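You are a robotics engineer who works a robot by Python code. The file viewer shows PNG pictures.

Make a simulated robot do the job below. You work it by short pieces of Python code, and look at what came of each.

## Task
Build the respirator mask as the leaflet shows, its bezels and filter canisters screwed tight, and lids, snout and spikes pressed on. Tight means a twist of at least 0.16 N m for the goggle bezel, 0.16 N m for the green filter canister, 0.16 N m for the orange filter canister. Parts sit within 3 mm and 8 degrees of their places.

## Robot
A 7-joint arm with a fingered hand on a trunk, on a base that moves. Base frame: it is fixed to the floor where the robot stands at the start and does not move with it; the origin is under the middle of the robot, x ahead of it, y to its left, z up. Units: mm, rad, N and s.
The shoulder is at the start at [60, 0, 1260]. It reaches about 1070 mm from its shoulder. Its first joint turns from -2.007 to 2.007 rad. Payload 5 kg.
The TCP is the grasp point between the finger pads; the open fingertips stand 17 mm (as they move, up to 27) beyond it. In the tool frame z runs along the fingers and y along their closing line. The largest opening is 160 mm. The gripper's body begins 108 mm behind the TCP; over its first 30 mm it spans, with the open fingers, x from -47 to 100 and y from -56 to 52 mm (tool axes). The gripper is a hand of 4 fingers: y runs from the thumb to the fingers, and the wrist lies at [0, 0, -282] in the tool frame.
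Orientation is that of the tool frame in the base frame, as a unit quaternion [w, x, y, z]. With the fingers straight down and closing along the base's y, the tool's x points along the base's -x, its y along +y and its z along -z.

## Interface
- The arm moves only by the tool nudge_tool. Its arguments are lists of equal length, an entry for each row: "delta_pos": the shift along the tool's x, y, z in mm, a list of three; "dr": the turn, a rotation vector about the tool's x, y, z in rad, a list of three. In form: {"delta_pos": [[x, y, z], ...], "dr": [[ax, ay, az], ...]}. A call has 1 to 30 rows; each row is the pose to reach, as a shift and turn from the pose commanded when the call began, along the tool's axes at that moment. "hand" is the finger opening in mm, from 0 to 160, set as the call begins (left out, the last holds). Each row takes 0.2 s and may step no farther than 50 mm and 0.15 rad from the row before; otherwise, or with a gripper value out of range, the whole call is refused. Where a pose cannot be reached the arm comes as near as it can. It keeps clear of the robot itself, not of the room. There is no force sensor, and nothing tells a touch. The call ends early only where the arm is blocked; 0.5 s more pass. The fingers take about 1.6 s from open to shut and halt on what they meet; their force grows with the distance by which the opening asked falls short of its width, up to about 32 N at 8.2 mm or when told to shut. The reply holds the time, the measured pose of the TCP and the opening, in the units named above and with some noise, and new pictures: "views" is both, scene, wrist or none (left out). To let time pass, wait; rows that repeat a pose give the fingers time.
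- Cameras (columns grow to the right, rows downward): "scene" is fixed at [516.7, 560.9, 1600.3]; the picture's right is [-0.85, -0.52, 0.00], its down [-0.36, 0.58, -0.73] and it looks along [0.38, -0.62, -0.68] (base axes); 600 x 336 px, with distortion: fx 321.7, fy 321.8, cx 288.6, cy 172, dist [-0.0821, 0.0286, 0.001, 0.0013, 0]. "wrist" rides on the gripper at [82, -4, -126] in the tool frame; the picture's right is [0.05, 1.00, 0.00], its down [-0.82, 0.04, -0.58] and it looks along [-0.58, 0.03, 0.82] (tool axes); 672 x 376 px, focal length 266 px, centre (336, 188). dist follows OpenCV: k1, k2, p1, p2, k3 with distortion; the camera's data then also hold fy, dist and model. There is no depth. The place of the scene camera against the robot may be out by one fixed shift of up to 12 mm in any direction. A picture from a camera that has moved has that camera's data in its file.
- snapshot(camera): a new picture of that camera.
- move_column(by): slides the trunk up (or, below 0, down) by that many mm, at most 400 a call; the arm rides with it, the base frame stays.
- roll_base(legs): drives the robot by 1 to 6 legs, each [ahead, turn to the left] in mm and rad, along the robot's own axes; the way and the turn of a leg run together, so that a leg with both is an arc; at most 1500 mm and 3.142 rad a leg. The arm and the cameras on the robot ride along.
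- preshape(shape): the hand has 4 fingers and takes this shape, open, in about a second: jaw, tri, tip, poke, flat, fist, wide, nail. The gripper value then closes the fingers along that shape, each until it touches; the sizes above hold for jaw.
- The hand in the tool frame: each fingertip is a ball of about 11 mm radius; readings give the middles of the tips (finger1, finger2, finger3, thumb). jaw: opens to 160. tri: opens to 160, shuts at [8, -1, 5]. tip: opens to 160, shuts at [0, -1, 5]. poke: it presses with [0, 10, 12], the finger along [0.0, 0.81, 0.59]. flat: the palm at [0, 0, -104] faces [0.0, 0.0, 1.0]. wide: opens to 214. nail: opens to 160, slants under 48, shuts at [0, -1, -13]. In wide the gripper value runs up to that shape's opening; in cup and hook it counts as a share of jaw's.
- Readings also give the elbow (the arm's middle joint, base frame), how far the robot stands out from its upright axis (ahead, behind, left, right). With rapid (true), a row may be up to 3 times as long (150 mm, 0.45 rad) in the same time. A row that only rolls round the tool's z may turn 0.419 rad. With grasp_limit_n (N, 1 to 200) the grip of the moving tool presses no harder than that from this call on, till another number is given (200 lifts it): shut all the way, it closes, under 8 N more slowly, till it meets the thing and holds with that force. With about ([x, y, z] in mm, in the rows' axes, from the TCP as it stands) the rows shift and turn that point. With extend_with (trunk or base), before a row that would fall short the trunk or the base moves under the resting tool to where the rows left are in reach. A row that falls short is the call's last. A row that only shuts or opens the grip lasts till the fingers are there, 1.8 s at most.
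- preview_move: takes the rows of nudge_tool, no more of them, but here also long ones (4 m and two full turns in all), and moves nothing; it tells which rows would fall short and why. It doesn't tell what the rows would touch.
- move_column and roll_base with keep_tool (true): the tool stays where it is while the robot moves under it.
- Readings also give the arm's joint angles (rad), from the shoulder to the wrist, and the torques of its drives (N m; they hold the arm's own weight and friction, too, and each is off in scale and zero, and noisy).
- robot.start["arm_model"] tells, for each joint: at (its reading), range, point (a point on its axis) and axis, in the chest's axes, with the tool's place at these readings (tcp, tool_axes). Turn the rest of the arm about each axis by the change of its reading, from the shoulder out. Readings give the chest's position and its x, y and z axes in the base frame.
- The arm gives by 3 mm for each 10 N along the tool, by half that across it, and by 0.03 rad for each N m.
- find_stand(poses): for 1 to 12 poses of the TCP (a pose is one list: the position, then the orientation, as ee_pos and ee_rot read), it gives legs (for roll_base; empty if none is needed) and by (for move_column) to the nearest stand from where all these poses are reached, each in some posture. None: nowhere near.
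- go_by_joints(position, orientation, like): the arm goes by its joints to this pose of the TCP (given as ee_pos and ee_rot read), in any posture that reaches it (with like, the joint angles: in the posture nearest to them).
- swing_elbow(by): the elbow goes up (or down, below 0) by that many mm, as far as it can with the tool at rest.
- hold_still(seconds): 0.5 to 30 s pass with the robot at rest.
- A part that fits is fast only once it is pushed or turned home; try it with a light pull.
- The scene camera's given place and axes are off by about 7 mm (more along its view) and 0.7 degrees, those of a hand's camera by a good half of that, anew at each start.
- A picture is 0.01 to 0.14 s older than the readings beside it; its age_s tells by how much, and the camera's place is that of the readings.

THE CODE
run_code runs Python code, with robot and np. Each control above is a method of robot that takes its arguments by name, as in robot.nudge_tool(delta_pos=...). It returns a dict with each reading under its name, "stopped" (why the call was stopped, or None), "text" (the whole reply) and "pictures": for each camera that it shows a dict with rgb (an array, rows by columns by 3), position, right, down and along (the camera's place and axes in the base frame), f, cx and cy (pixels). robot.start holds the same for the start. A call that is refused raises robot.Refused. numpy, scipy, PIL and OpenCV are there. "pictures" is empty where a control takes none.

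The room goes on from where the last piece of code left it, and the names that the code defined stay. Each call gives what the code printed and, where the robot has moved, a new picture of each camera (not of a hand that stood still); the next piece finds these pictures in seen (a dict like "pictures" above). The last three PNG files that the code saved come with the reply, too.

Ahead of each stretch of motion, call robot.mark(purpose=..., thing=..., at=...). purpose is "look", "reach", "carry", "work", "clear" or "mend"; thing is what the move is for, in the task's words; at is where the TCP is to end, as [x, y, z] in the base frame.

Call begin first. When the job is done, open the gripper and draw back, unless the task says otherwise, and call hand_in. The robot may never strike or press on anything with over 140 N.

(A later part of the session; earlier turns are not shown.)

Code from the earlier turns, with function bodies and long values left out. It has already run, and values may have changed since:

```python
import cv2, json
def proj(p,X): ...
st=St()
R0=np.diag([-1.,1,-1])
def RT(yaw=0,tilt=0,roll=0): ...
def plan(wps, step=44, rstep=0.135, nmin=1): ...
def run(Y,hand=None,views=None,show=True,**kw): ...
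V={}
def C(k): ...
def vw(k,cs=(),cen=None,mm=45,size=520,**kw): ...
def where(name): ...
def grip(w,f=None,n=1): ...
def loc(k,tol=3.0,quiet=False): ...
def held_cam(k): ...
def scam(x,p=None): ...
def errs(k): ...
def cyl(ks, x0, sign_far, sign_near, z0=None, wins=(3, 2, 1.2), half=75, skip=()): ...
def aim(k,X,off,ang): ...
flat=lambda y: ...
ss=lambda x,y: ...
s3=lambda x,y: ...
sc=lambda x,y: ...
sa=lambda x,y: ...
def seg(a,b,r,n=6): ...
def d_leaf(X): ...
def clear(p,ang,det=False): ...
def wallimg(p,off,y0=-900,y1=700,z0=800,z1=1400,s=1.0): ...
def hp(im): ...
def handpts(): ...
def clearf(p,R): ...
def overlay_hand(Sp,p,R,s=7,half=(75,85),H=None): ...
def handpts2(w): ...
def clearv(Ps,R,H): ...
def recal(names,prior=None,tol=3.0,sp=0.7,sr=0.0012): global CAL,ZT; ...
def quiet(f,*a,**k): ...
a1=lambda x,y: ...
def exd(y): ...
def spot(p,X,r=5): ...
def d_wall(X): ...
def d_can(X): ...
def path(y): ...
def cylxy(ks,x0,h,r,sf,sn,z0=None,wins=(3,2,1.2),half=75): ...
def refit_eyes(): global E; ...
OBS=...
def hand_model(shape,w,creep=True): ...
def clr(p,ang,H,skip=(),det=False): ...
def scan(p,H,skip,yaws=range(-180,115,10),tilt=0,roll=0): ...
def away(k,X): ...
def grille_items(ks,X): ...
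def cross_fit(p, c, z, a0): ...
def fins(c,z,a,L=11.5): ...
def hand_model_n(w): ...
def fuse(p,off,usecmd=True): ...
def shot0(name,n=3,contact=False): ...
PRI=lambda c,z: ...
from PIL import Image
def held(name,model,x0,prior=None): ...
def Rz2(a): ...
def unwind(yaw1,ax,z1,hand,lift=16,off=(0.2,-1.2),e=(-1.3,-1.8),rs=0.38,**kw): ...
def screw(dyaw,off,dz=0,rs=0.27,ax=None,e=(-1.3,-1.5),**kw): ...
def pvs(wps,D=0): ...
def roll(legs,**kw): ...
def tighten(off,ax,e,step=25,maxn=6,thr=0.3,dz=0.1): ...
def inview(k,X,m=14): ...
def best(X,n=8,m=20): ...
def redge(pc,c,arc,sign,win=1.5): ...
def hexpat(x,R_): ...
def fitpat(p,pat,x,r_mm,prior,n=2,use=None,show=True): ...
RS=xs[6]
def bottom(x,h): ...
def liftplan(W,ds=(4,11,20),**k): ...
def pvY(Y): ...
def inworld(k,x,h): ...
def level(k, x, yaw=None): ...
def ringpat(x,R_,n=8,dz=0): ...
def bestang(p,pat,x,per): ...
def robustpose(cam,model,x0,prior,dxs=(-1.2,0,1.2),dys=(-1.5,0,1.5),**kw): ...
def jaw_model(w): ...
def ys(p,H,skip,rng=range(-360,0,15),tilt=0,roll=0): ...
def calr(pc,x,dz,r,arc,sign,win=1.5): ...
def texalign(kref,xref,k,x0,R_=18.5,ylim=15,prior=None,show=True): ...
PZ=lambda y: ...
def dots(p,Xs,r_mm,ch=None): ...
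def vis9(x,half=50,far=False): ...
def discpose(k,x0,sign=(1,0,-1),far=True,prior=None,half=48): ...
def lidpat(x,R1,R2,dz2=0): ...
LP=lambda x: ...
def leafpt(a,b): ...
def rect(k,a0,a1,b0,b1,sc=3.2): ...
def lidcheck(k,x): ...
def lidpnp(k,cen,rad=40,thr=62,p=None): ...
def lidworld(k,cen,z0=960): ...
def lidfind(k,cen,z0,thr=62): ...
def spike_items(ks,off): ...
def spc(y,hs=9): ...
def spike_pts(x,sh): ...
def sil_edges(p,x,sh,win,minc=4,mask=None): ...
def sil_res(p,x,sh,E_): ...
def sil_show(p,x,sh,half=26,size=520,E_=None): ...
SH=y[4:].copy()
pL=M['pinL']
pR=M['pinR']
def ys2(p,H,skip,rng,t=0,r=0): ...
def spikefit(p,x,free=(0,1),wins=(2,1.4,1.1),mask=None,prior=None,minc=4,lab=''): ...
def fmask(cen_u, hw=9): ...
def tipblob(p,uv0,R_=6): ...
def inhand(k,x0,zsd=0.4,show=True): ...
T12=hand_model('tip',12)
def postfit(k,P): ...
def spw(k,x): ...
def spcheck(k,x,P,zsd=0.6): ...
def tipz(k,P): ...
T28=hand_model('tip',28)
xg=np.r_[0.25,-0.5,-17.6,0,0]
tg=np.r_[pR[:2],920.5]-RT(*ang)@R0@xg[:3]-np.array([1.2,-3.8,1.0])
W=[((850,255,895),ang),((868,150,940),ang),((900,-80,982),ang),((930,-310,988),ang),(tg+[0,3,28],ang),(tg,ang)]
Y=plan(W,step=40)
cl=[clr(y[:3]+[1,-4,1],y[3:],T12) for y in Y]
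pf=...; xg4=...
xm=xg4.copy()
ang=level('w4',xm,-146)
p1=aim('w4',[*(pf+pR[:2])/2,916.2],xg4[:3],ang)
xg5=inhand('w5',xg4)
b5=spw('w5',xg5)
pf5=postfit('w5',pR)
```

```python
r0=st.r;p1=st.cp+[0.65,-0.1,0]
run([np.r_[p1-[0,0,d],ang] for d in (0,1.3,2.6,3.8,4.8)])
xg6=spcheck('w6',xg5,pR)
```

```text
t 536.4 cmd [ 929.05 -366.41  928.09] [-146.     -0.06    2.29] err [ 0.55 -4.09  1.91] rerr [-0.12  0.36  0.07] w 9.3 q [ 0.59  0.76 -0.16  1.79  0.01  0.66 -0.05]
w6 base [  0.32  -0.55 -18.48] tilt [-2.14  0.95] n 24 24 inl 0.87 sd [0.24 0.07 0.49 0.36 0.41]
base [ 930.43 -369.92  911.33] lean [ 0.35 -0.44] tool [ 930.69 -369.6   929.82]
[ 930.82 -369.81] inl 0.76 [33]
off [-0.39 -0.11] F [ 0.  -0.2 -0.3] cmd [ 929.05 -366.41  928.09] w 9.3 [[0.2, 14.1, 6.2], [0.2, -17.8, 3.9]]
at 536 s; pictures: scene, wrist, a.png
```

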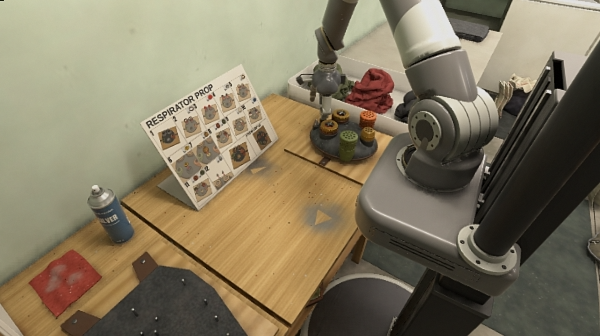

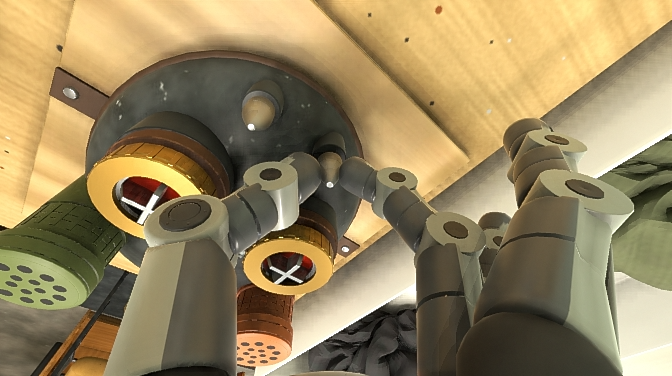

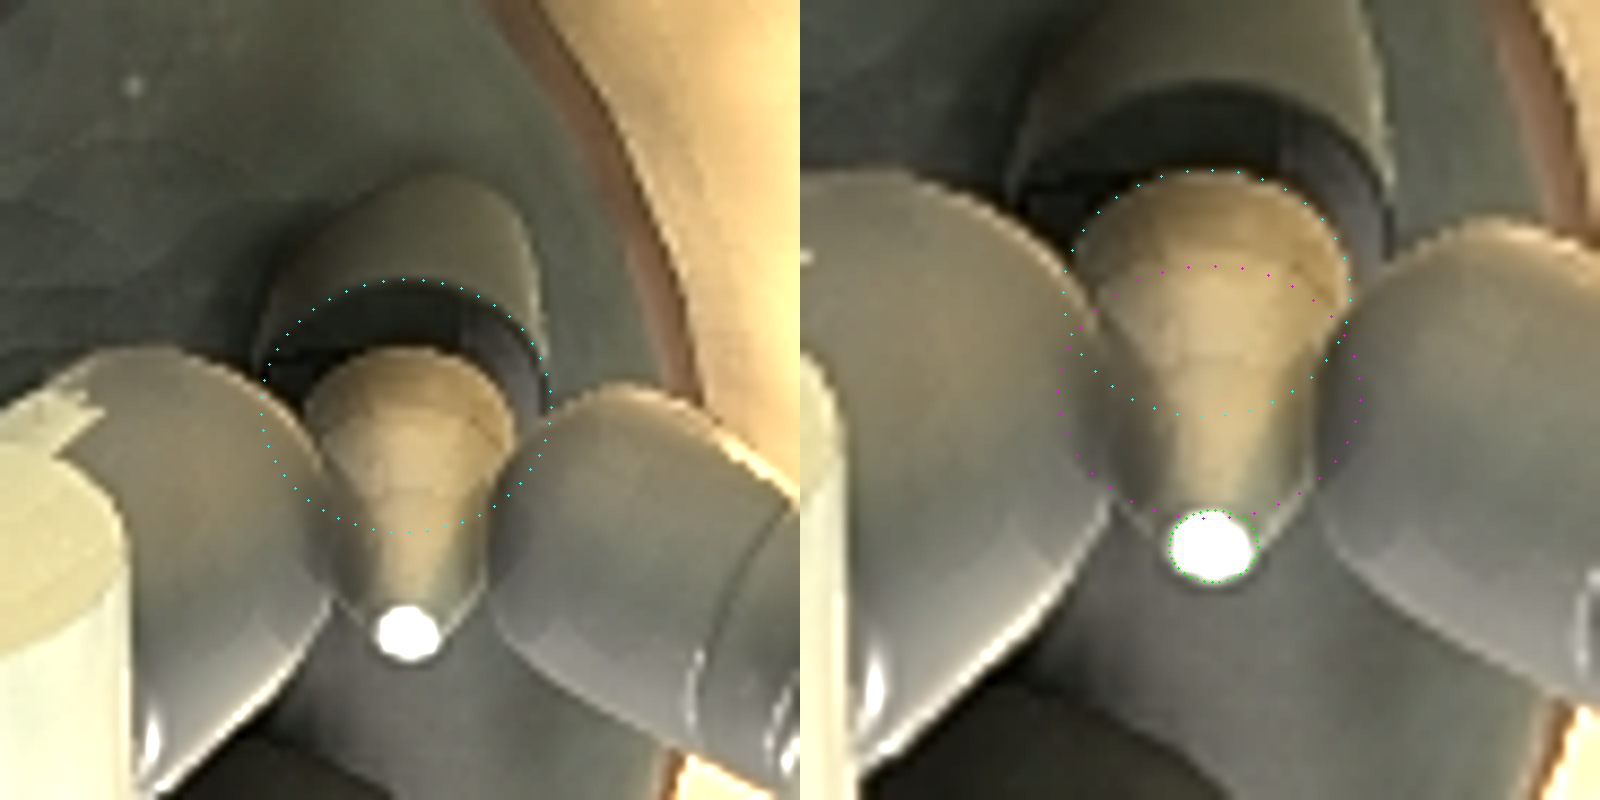

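```python
p1=st.cp+[0.1,0,0]
run([np.r_[p1-[0,0,d],ang] for d in (2,3.6,4.8)])
xg7=spcheck('w7',xg6,pR);tz=tipz('w7',pR);print(tz)
if tz[0]<932.8:
    robot.mark(purpose='work',thing='second spike',at=[930.9,-369.6,923.0])
    p1=st.cp.copy()
    run([np.r_[p1-[0,0,d],ang] for d in (0.5,2,4.5,7.5,10.5,13.5,16,18)],hand=0,grasp_limit_n=28)
    xg8=spcheck('w8',xg7+[0,0,3,0,0],pR,zsd=1.5);print(tipz('w8',pR))
```

```text
t 537.1 cmd [ 929.15 -366.41  923.29] [-146.     -0.06    2.29] err [ 0.75 -4.29  2.51] rerr [-0.12  0.36  0.07] w 9.3 q [ 0.59  0.77 -0.16  1.79  0.01  0.65 -0.05]
loc: few 2
w7 base [  0.31  -0.51 -18.48] tilt [-2.32  1.42] n 24 24 inl 0.88 sd [0.26 0.08 0.52 0.36 0.41]
base [ 930.61 -370.69  907.04] lean [ 0.05 -0.7 ] tool [ 930.84 -370.29  925.52]
[ 930.92 -370.11] inl 0.8 [30]
off [-0.3  -0.58] F [-0.7  0.9 -1.1] cmd [ 929.15 -366.41  923.29] w 9.3 [[0.2, 14.1, 6.2], [0.2, -17.8, 3.9]]
[931.81   0.39]
t 538.9 cmd [ 929.15 -366.41  905.29] [-146.     -0.06    2.29] err [ 1.55 -3.79 17.71] rerr [-0.35 -0.06  0.08] w 12.3 q [ 0.6   0.78 -0.15  1.79  0.02  0.64 -0.05]
loc: few 2
w8 base [  0.4   -0.57 -15.92] tilt [-2.8   0.78] n 23 24 inl 0.88 sd [0.41 0.09 0.82 0.31 0.62]
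base [ 930.55 -369.7   907.09] lean [ 0.33 -0.54] tool [ 930.78 -369.33  923.03]
[ 930.97 -369.54] inl 0.79 [29]
off [-0.42 -0.15] F [  1.8  -5.1 -40. ] cmd [ 929.15 -366.41  905.29] w 12.3 [[0.2, 13.0, 4.4], [-0.5, -16.5, 2.7]]
[931.43  -0.1 ]
at 539 s; pictures: scene, wrist, a.png
```

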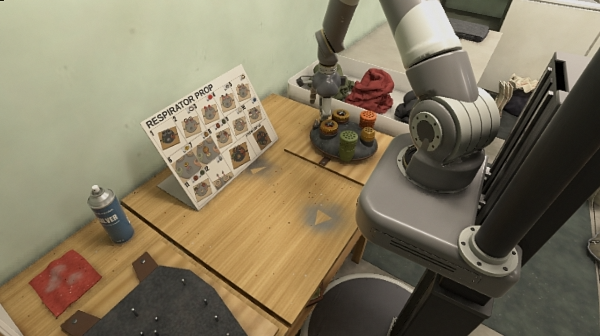

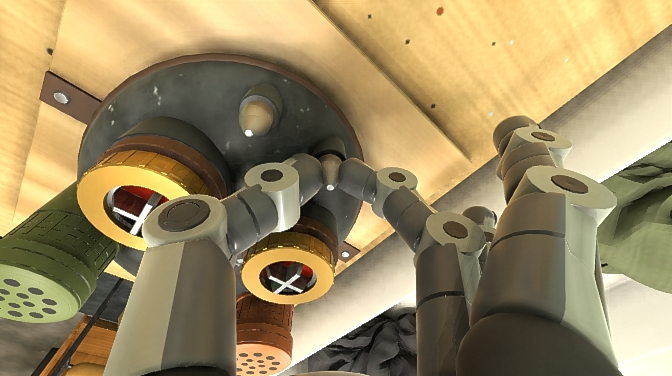

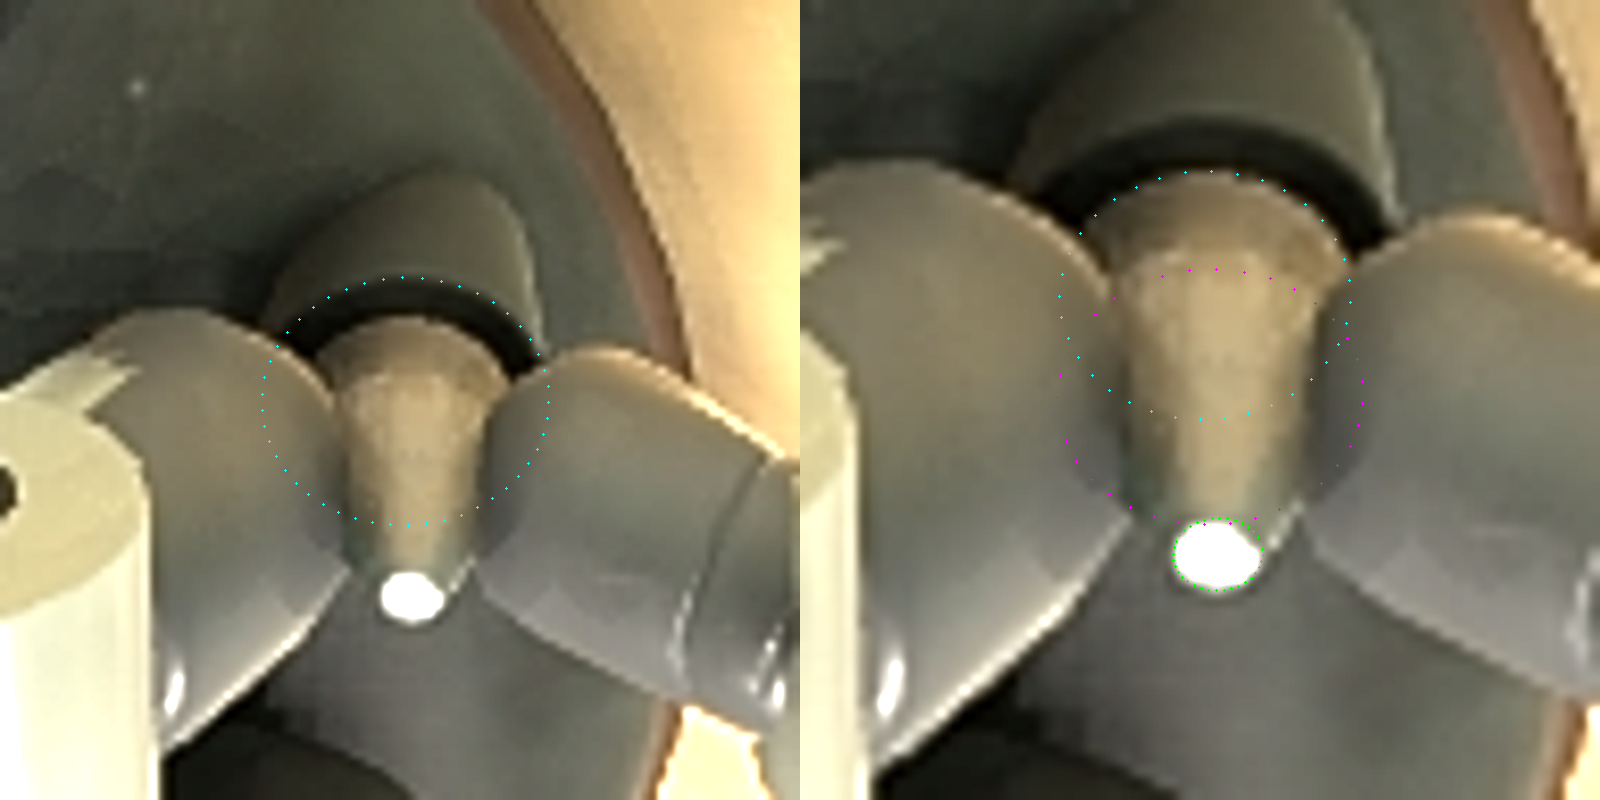

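```python
run([np.r_[p1[0]+0.1,p1[1],zz,ang] for zz in (912,919,923,925.5,927.6)],hand=0,grasp_limit_n=16)
xg9=spcheck('w9',xg7,pR,zsd=1.5);print(tipz('w9',pR))
```

```text
t 540.2 cmd [ 929.25 -366.41  927.6 ] [-146.     -0.06    2.29] err [ 1.65 -4.39 -0.1 ] rerr [ 0.03  0.29 -0.03] w 8.2 q [ 0.59  0.76 -0.16  1.79  0.01  0.65 -0.05]
loc: few 2
w9 base [  0.13  -0.89 -19.74] tilt [-1.84  1.79] n 24 24 inl 0.87 sd [0.31 0.08 0.65 0.29 0.43]
base [ 930.74 -368.97  908.38] lean [-0.55 -0.67] tool [ 930.99 -369.    928.14]
[ 930.68 -369.21] inl 0.79 [33]
off [0.06 0.25] F [-1.   0.1  4.8] cmd [ 929.25 -366.41  927.6 ] w 8.2 [[-0.2, 13.4, 6.4], [0.2, -16.7, 3.7]]
[931.98  -0.14]
at 540 s; pictures: scene, wrist, a.png
```

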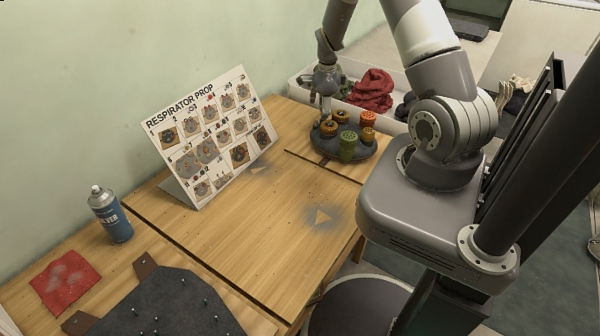

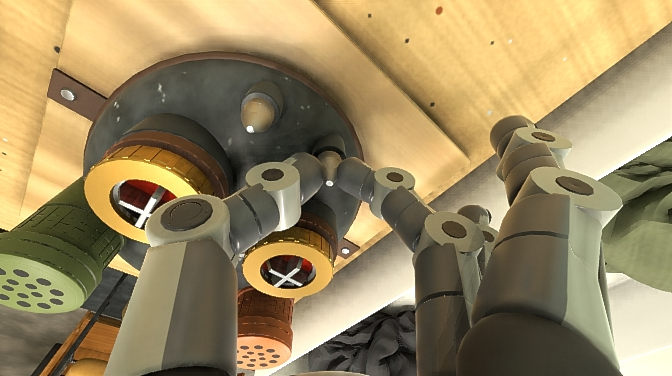

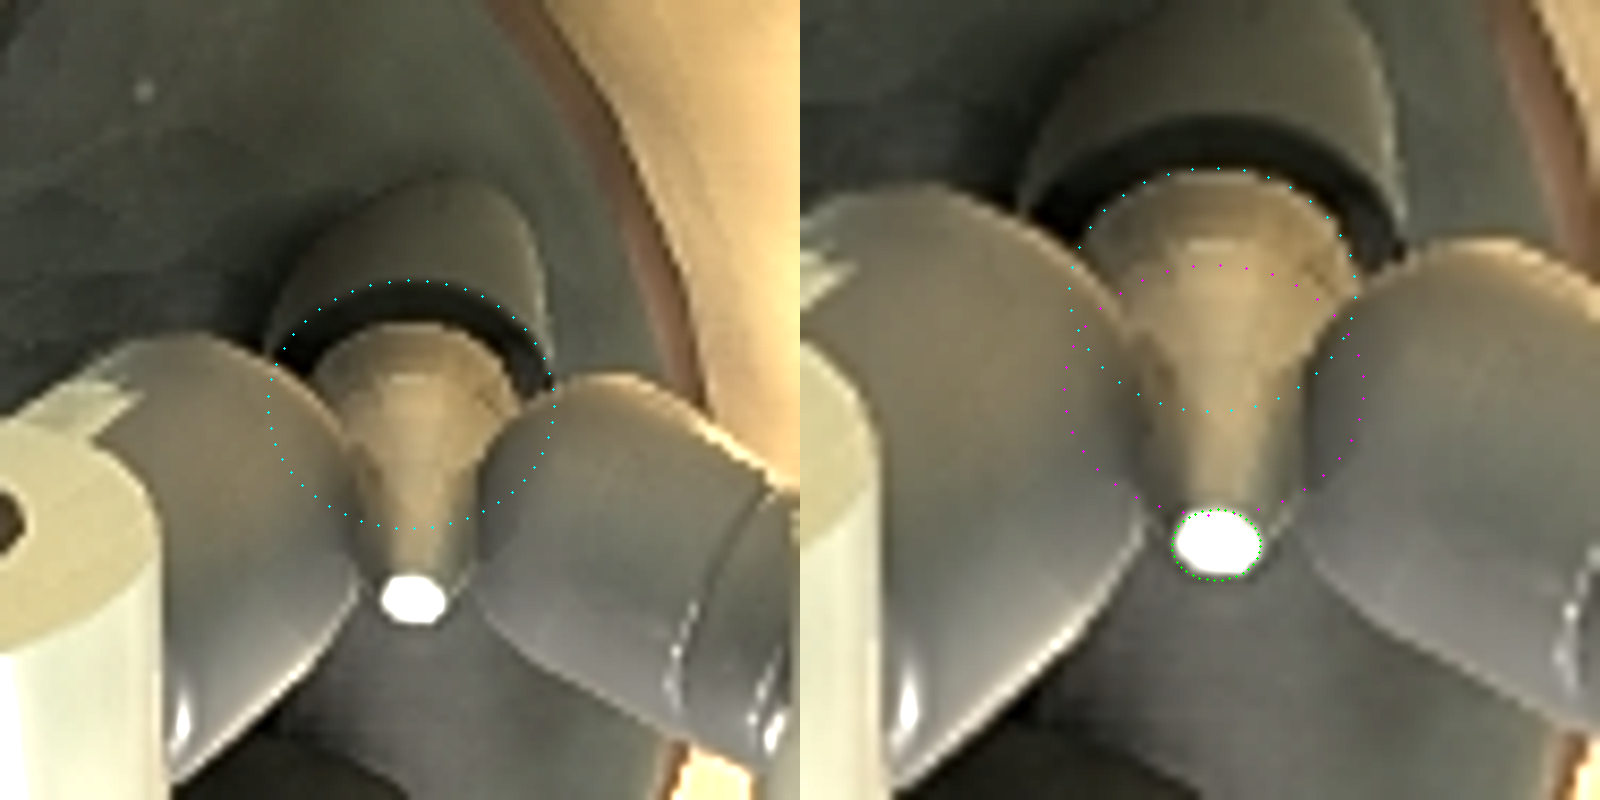

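```python
c1=st.cp-[0,0,1.5];ang1=tuple(ang)
fin=np.array([880,-300,1120.]);angf=(-146,0,0)
robot.mark(purpose='clear',thing='second spike',at=fin.tolist())
cp0=st.cp.copy();st.cp=c1.copy()
Y=plan([(c1+[0,0,20],ang1),(c1+[0,1,60],(-146,0,1.5)),(fin,angf)],step=40);st.cp=cp0
print([clr(y[:3]+[2,-4,1],y[3:],T28,skip=('pinR',)) for y in Y])
if pvY(Y):
    run([np.r_[c1,ang1]]*3,hand=27,grasp_limit_n=200,show=False);print(st.w)
    i_=int(np.argmax(Y[:,2]>985))+1
    run(Y[:i_],show=False);run(Y[i_:],hand=130)
    where('z1');loc('z1')
    Image.fromarray(V['z1']['rgb']).crop((150,0,550,330)).resize((1600,1320),Image.BICUBIC).save('a.png')
```

```text
[(17.0, 'th-ringR'), (31.9, 'th-neckR'), (62.6, 'th-neckR'), (90.3, 'th-grilleL'), (115.3, 'th-grilleL'), (141.1, 'th-grilleL'), (153.1, 'th-grilleL')]
7 every row is in reach
27.2
t 544.0 cmd [ 880. -300. 1120.] [-146.    0.    0.] err [ 1.2 -3.6  1.1] rerr [-0.03  0.11 -0.03] w 126.3 q [ 0.48  0.29 -0.24  1.97 -0.2   1.04 -0.07]
z1 tool [ 881.05 -302.49 1120.82] err [ 1.05 -2.49  0.82] rerr [ 0.02 -0.04  0.12] w 126.3 tips [[-0.3, 75.2, 6.4], [-0.6, -77.7, 5.7]] tau [-0.09, -19.28, -1.58, -10.91, -0.16, -0.04, -0.04]
loc z1 13 [-0.01 -0.02 -0.08] [ 0.27 -0.02  0.4 ] med 0.18
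at 544 s; pictures: scene, wrist, a.png
```

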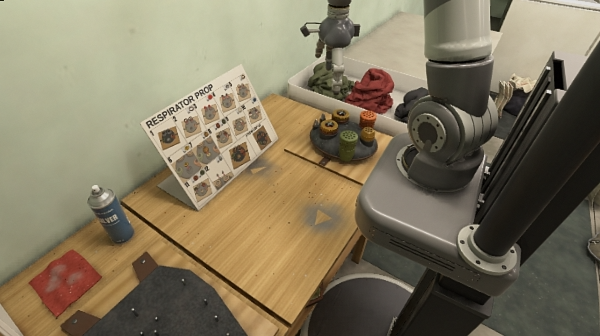

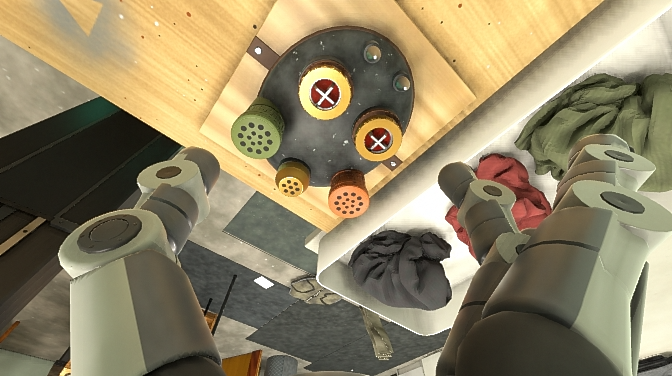

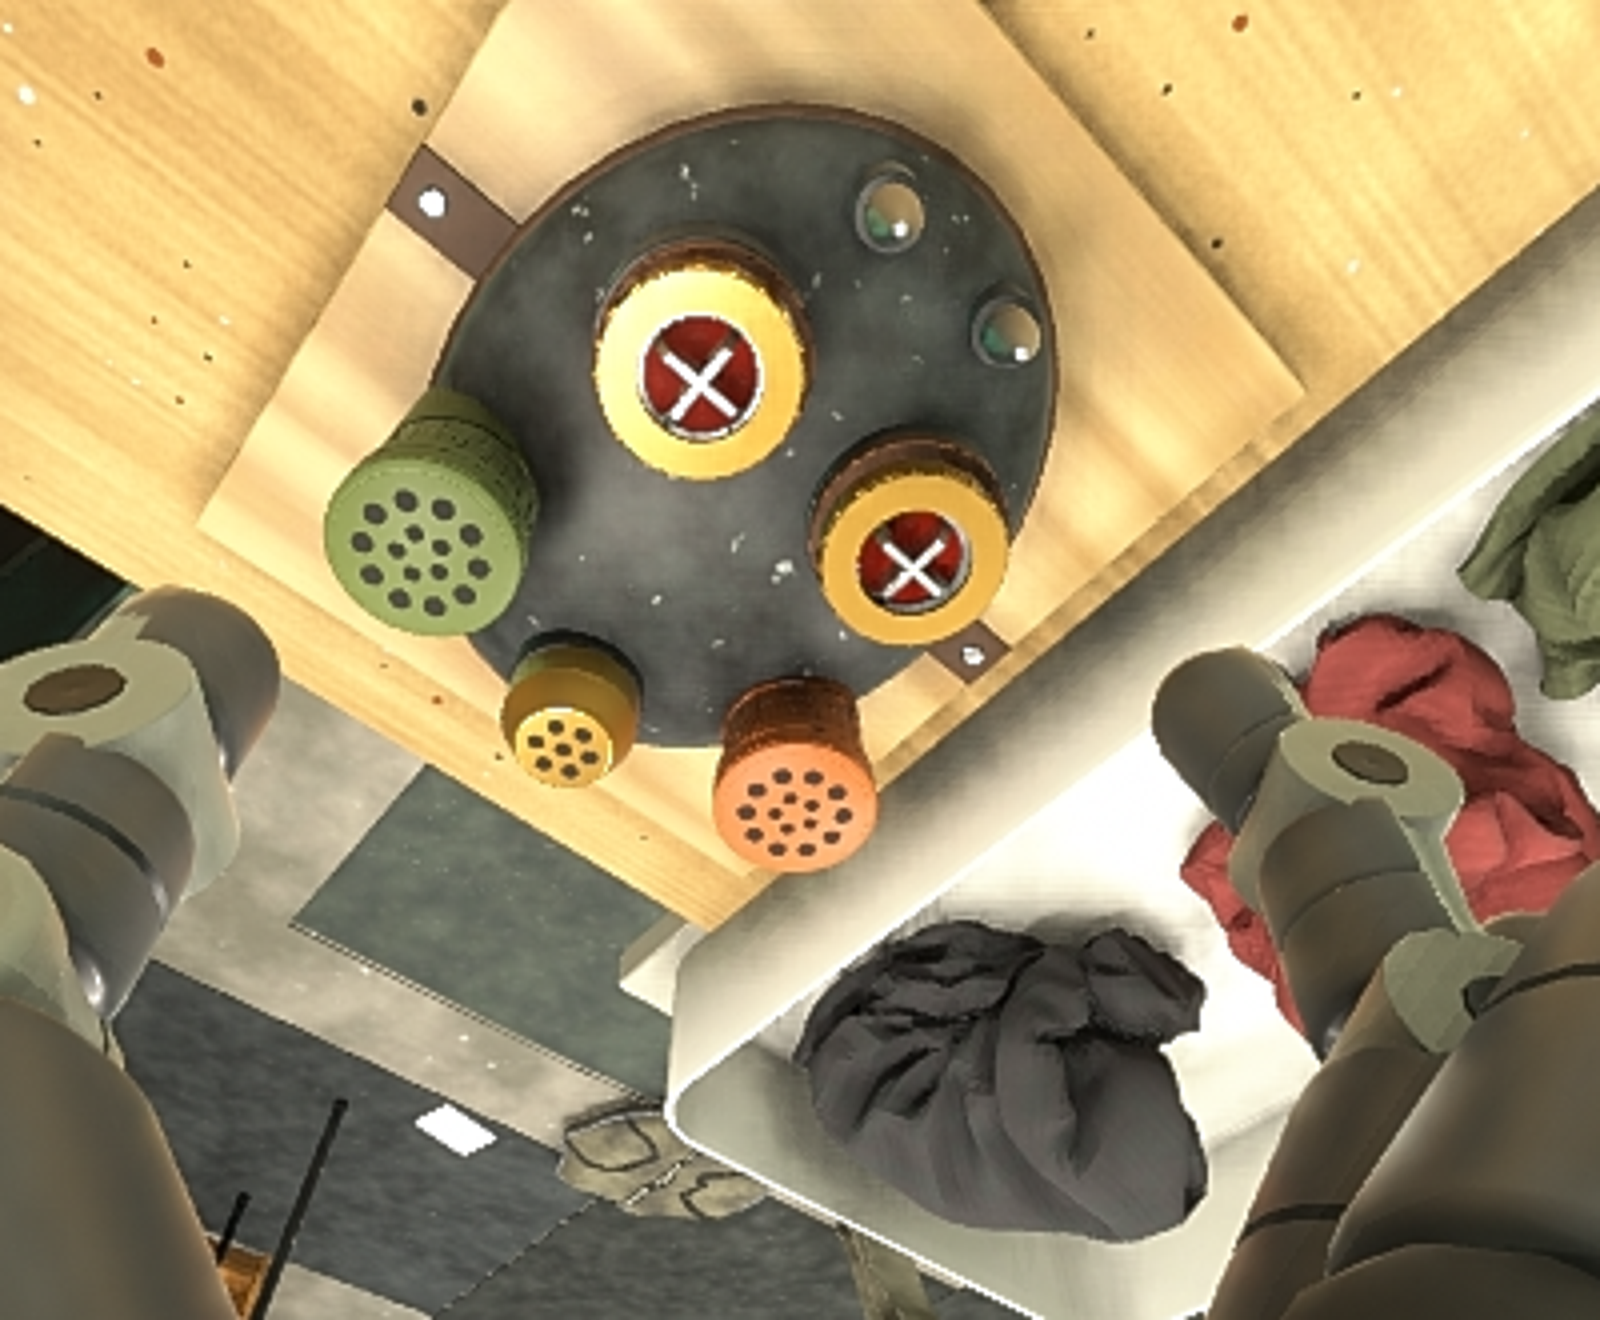

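```python
p=C('z1')
fitpat(p,LP,np.r_[784.8,-259.7,959,0,0,41.2],2.8,lambda y:np.r_[y[3:5]/0.1],n=3)
fitpat(p,LP,np.r_[774.95,-409.45,959,0,0,53],2.8,lambda y:np.r_[y[3:5]/0.1],n=3)
fitpat(p,lambda y:hexpat(y,RS),np.r_[744.2,-332.4,950.7,0,0,-13.8],2.6,lambda y:y[3:5]/0.1,n=3)
for k in('w5','w6','w9'): spikefit(C(k),np.r_[pL[:2],907.6,0,0],free=(0,1,2),prior=lambda z_:(z_[:2]-pL[:2])/1.0,lab='left '+k)
def unwrap(k,ax,r_=26.2,a0=0,a1=360):
    q=C(k);aa,zz=np.meshgrid(np.radians(np.arange(a0,a1,0.25)),np.arange(941,908,-0.25))
    X=np.stack([ax[0]+r_*np.cos(aa),ax[1]+r_*np.sin(aa),zz],-1);uv=proj(q,X.reshape(-1,3)).reshape(*aa.shape,2).astype(np.float32)
    return cv2.remap(q['rgb'],uv[...,0],uv[...,1],cv2.INTER_CUBIC)
U=[unwrap(k,(784.9,-259.9),a0=130,a1=270) for k in('s5','s7','s10','s14','s18','s20')]
im=np.vstack(U).astype(float);Image.fromarray(np.clip((im-30)*2.2,0,255).astype(np.uint8)).resize((1400,1980),Image.BICUBIC).save('b.png')
s0=robot.start['pictures']['scene']['rgb'];s1=robot.snapshot(camera='scene')['pictures']['scene']['rgb']
Image.fromarray(np.vstack([s0,s1])).resize((1500,1680),Image.BICUBIC).save('a.png')
```

```text
pat [ 784.49 -259.89  958.66] [ 0.43 -0.43] [41.01] n 15 rms px 0.039 sd [0.4  0.03 0.7  0.37 0.39]
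pat [ 774.22 -409.75  958.02] [-0.31  0.1 ] [52.94] n 15 rms px 0.052 sd [0.56 0.5  0.92 0.36 0.39]
pat [ 742.99 -332.76  949.45] [ 0.36 -0.18] [-13.76] n 7 rms px 0.044 sd [1.78 0.67 2.55 0.97 0.9 ]
left w5 spike [ 934.05 -319.51  908.  ] [0. 0.] n 99 inl 0.82 sd [0.18 0.03 0.45]
left w6 spike [ 934.15 -319.56  908.65] [0. 0.] n 105 inl 0.82 sd [0.14 0.03 0.32]
left w9 spike [ 933.95 -319.07  908.5 ] [0. 0.] n 107 inl 0.81 sd [0.18 0.03 0.41]
at 544 s; pictures: b.png, a.png
```

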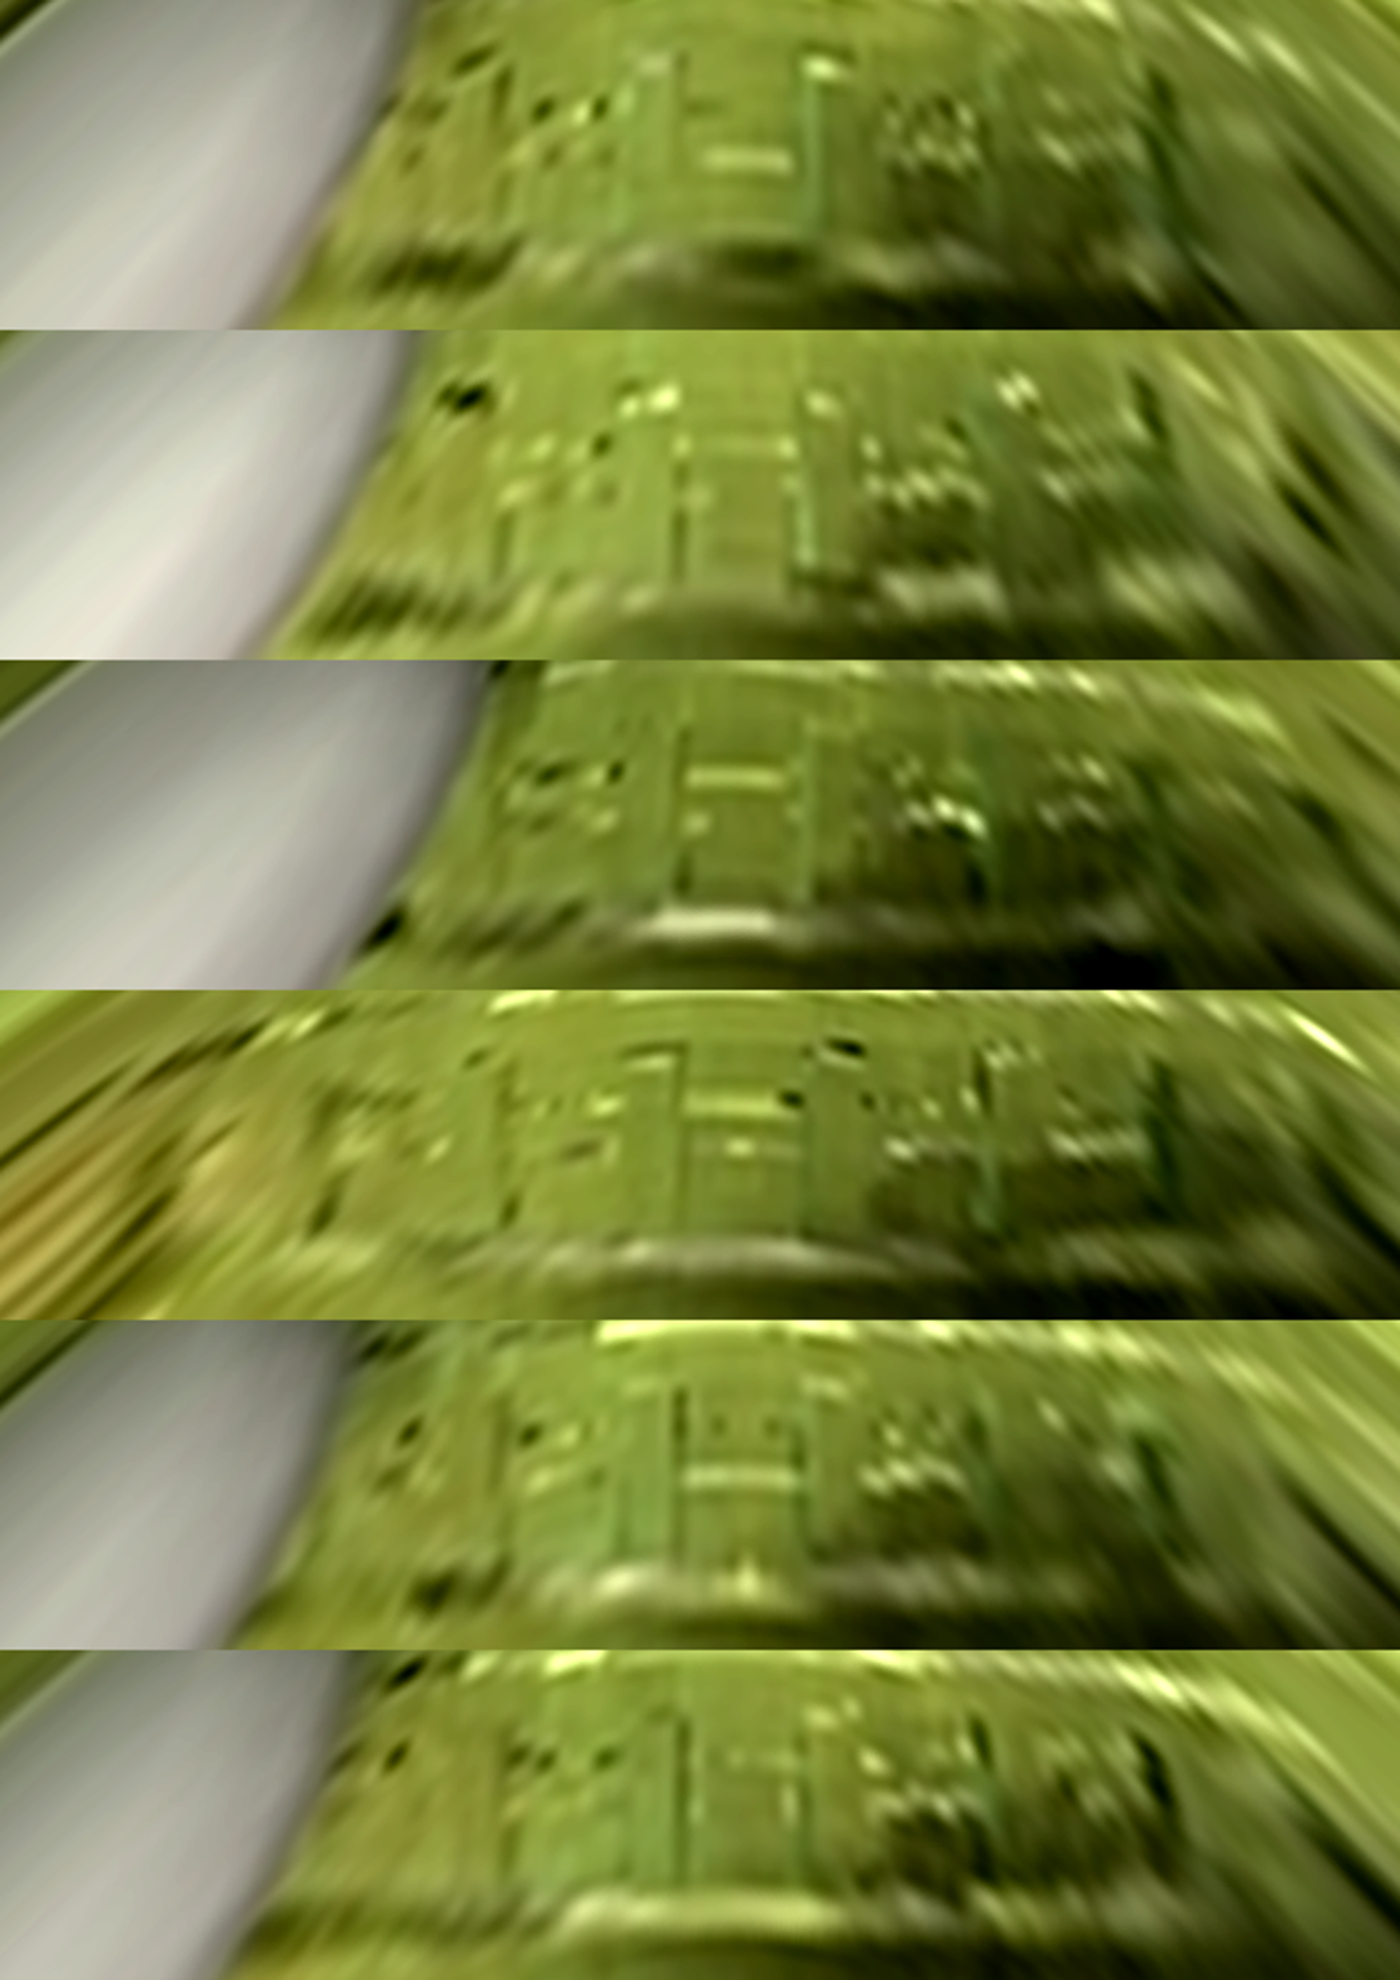

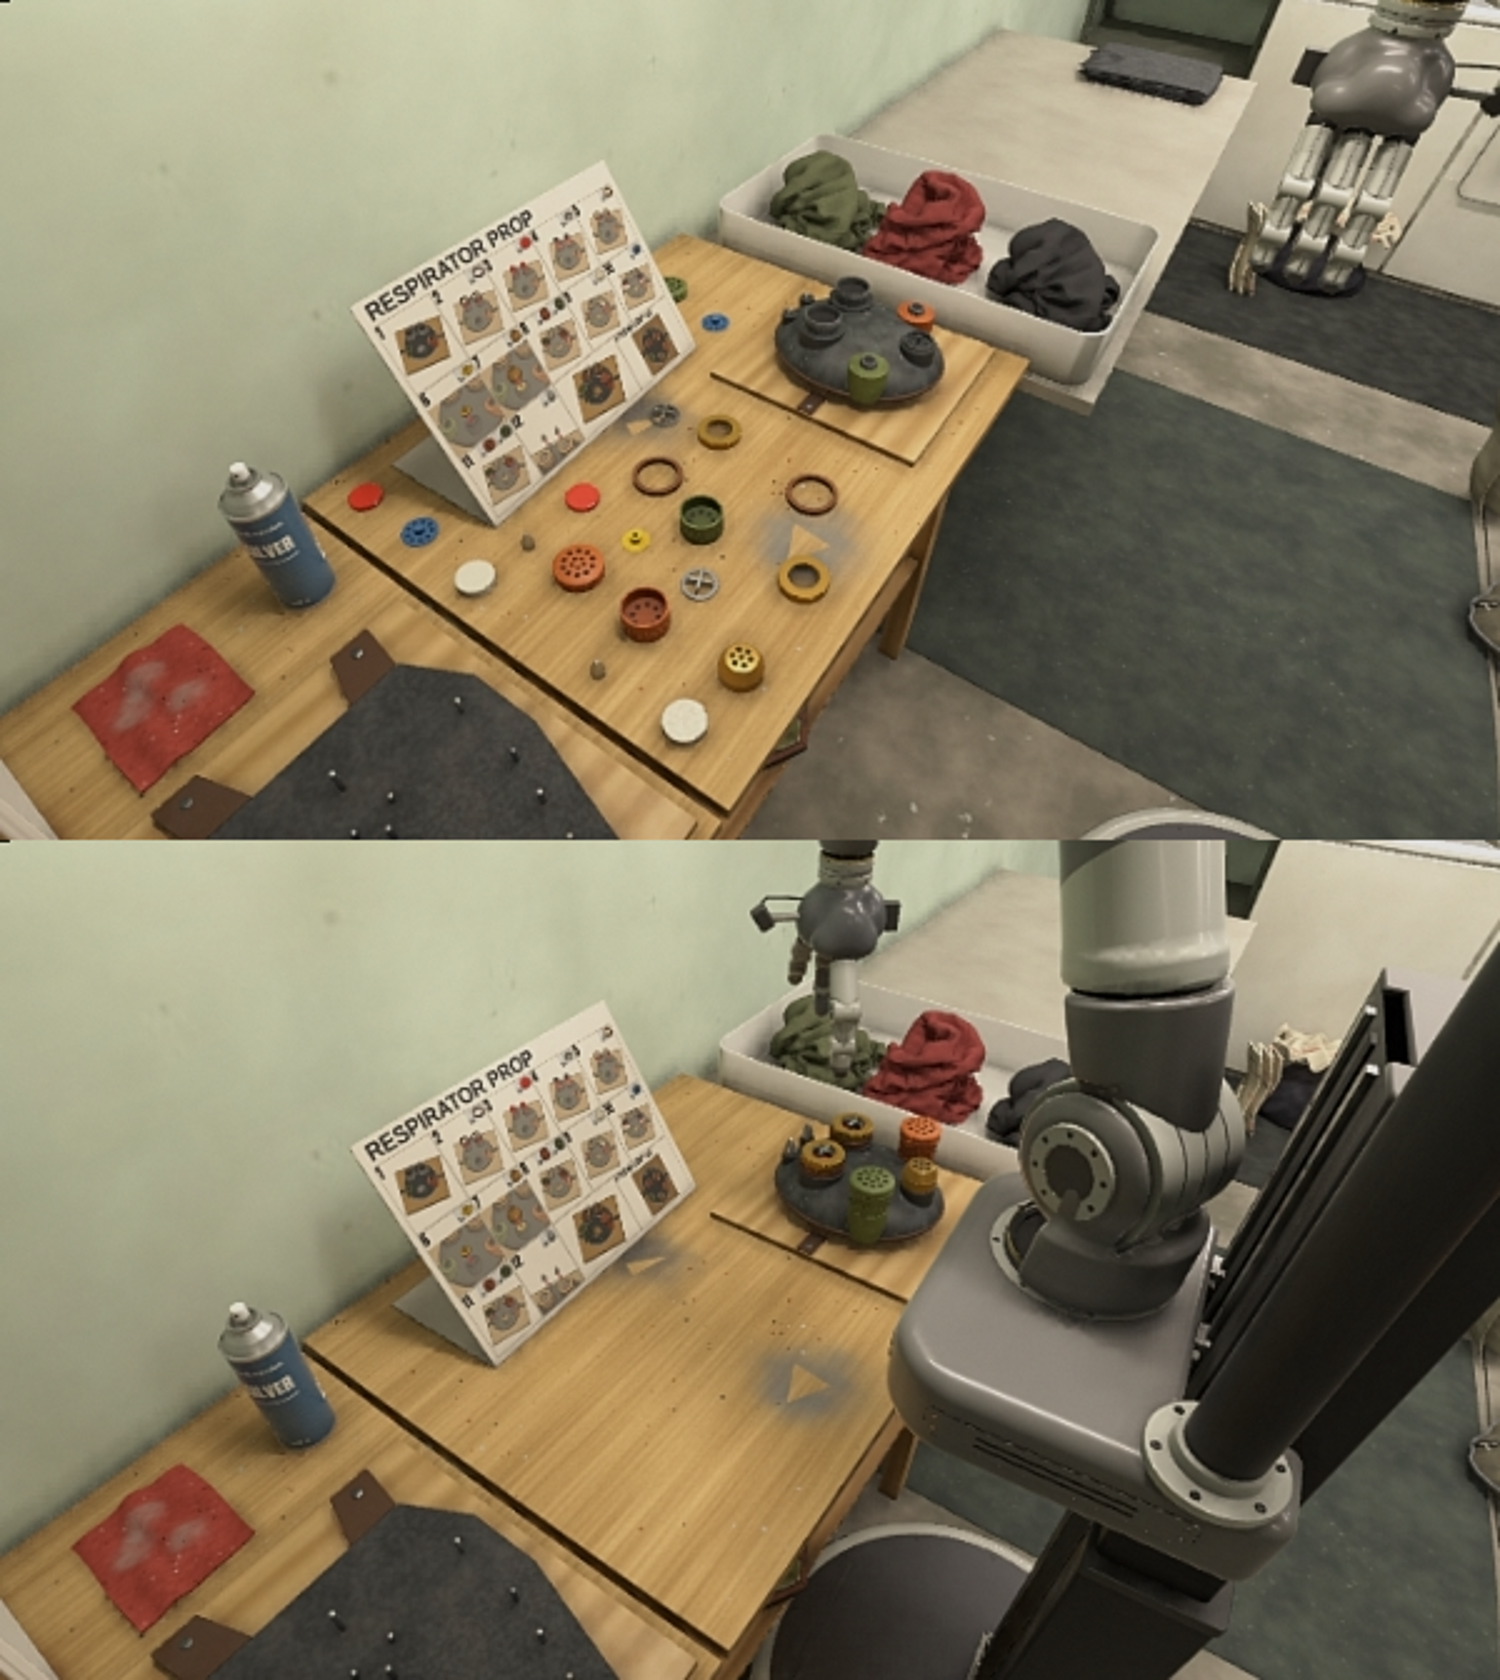

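Request:
hand_in()

```text
Handed in.
```

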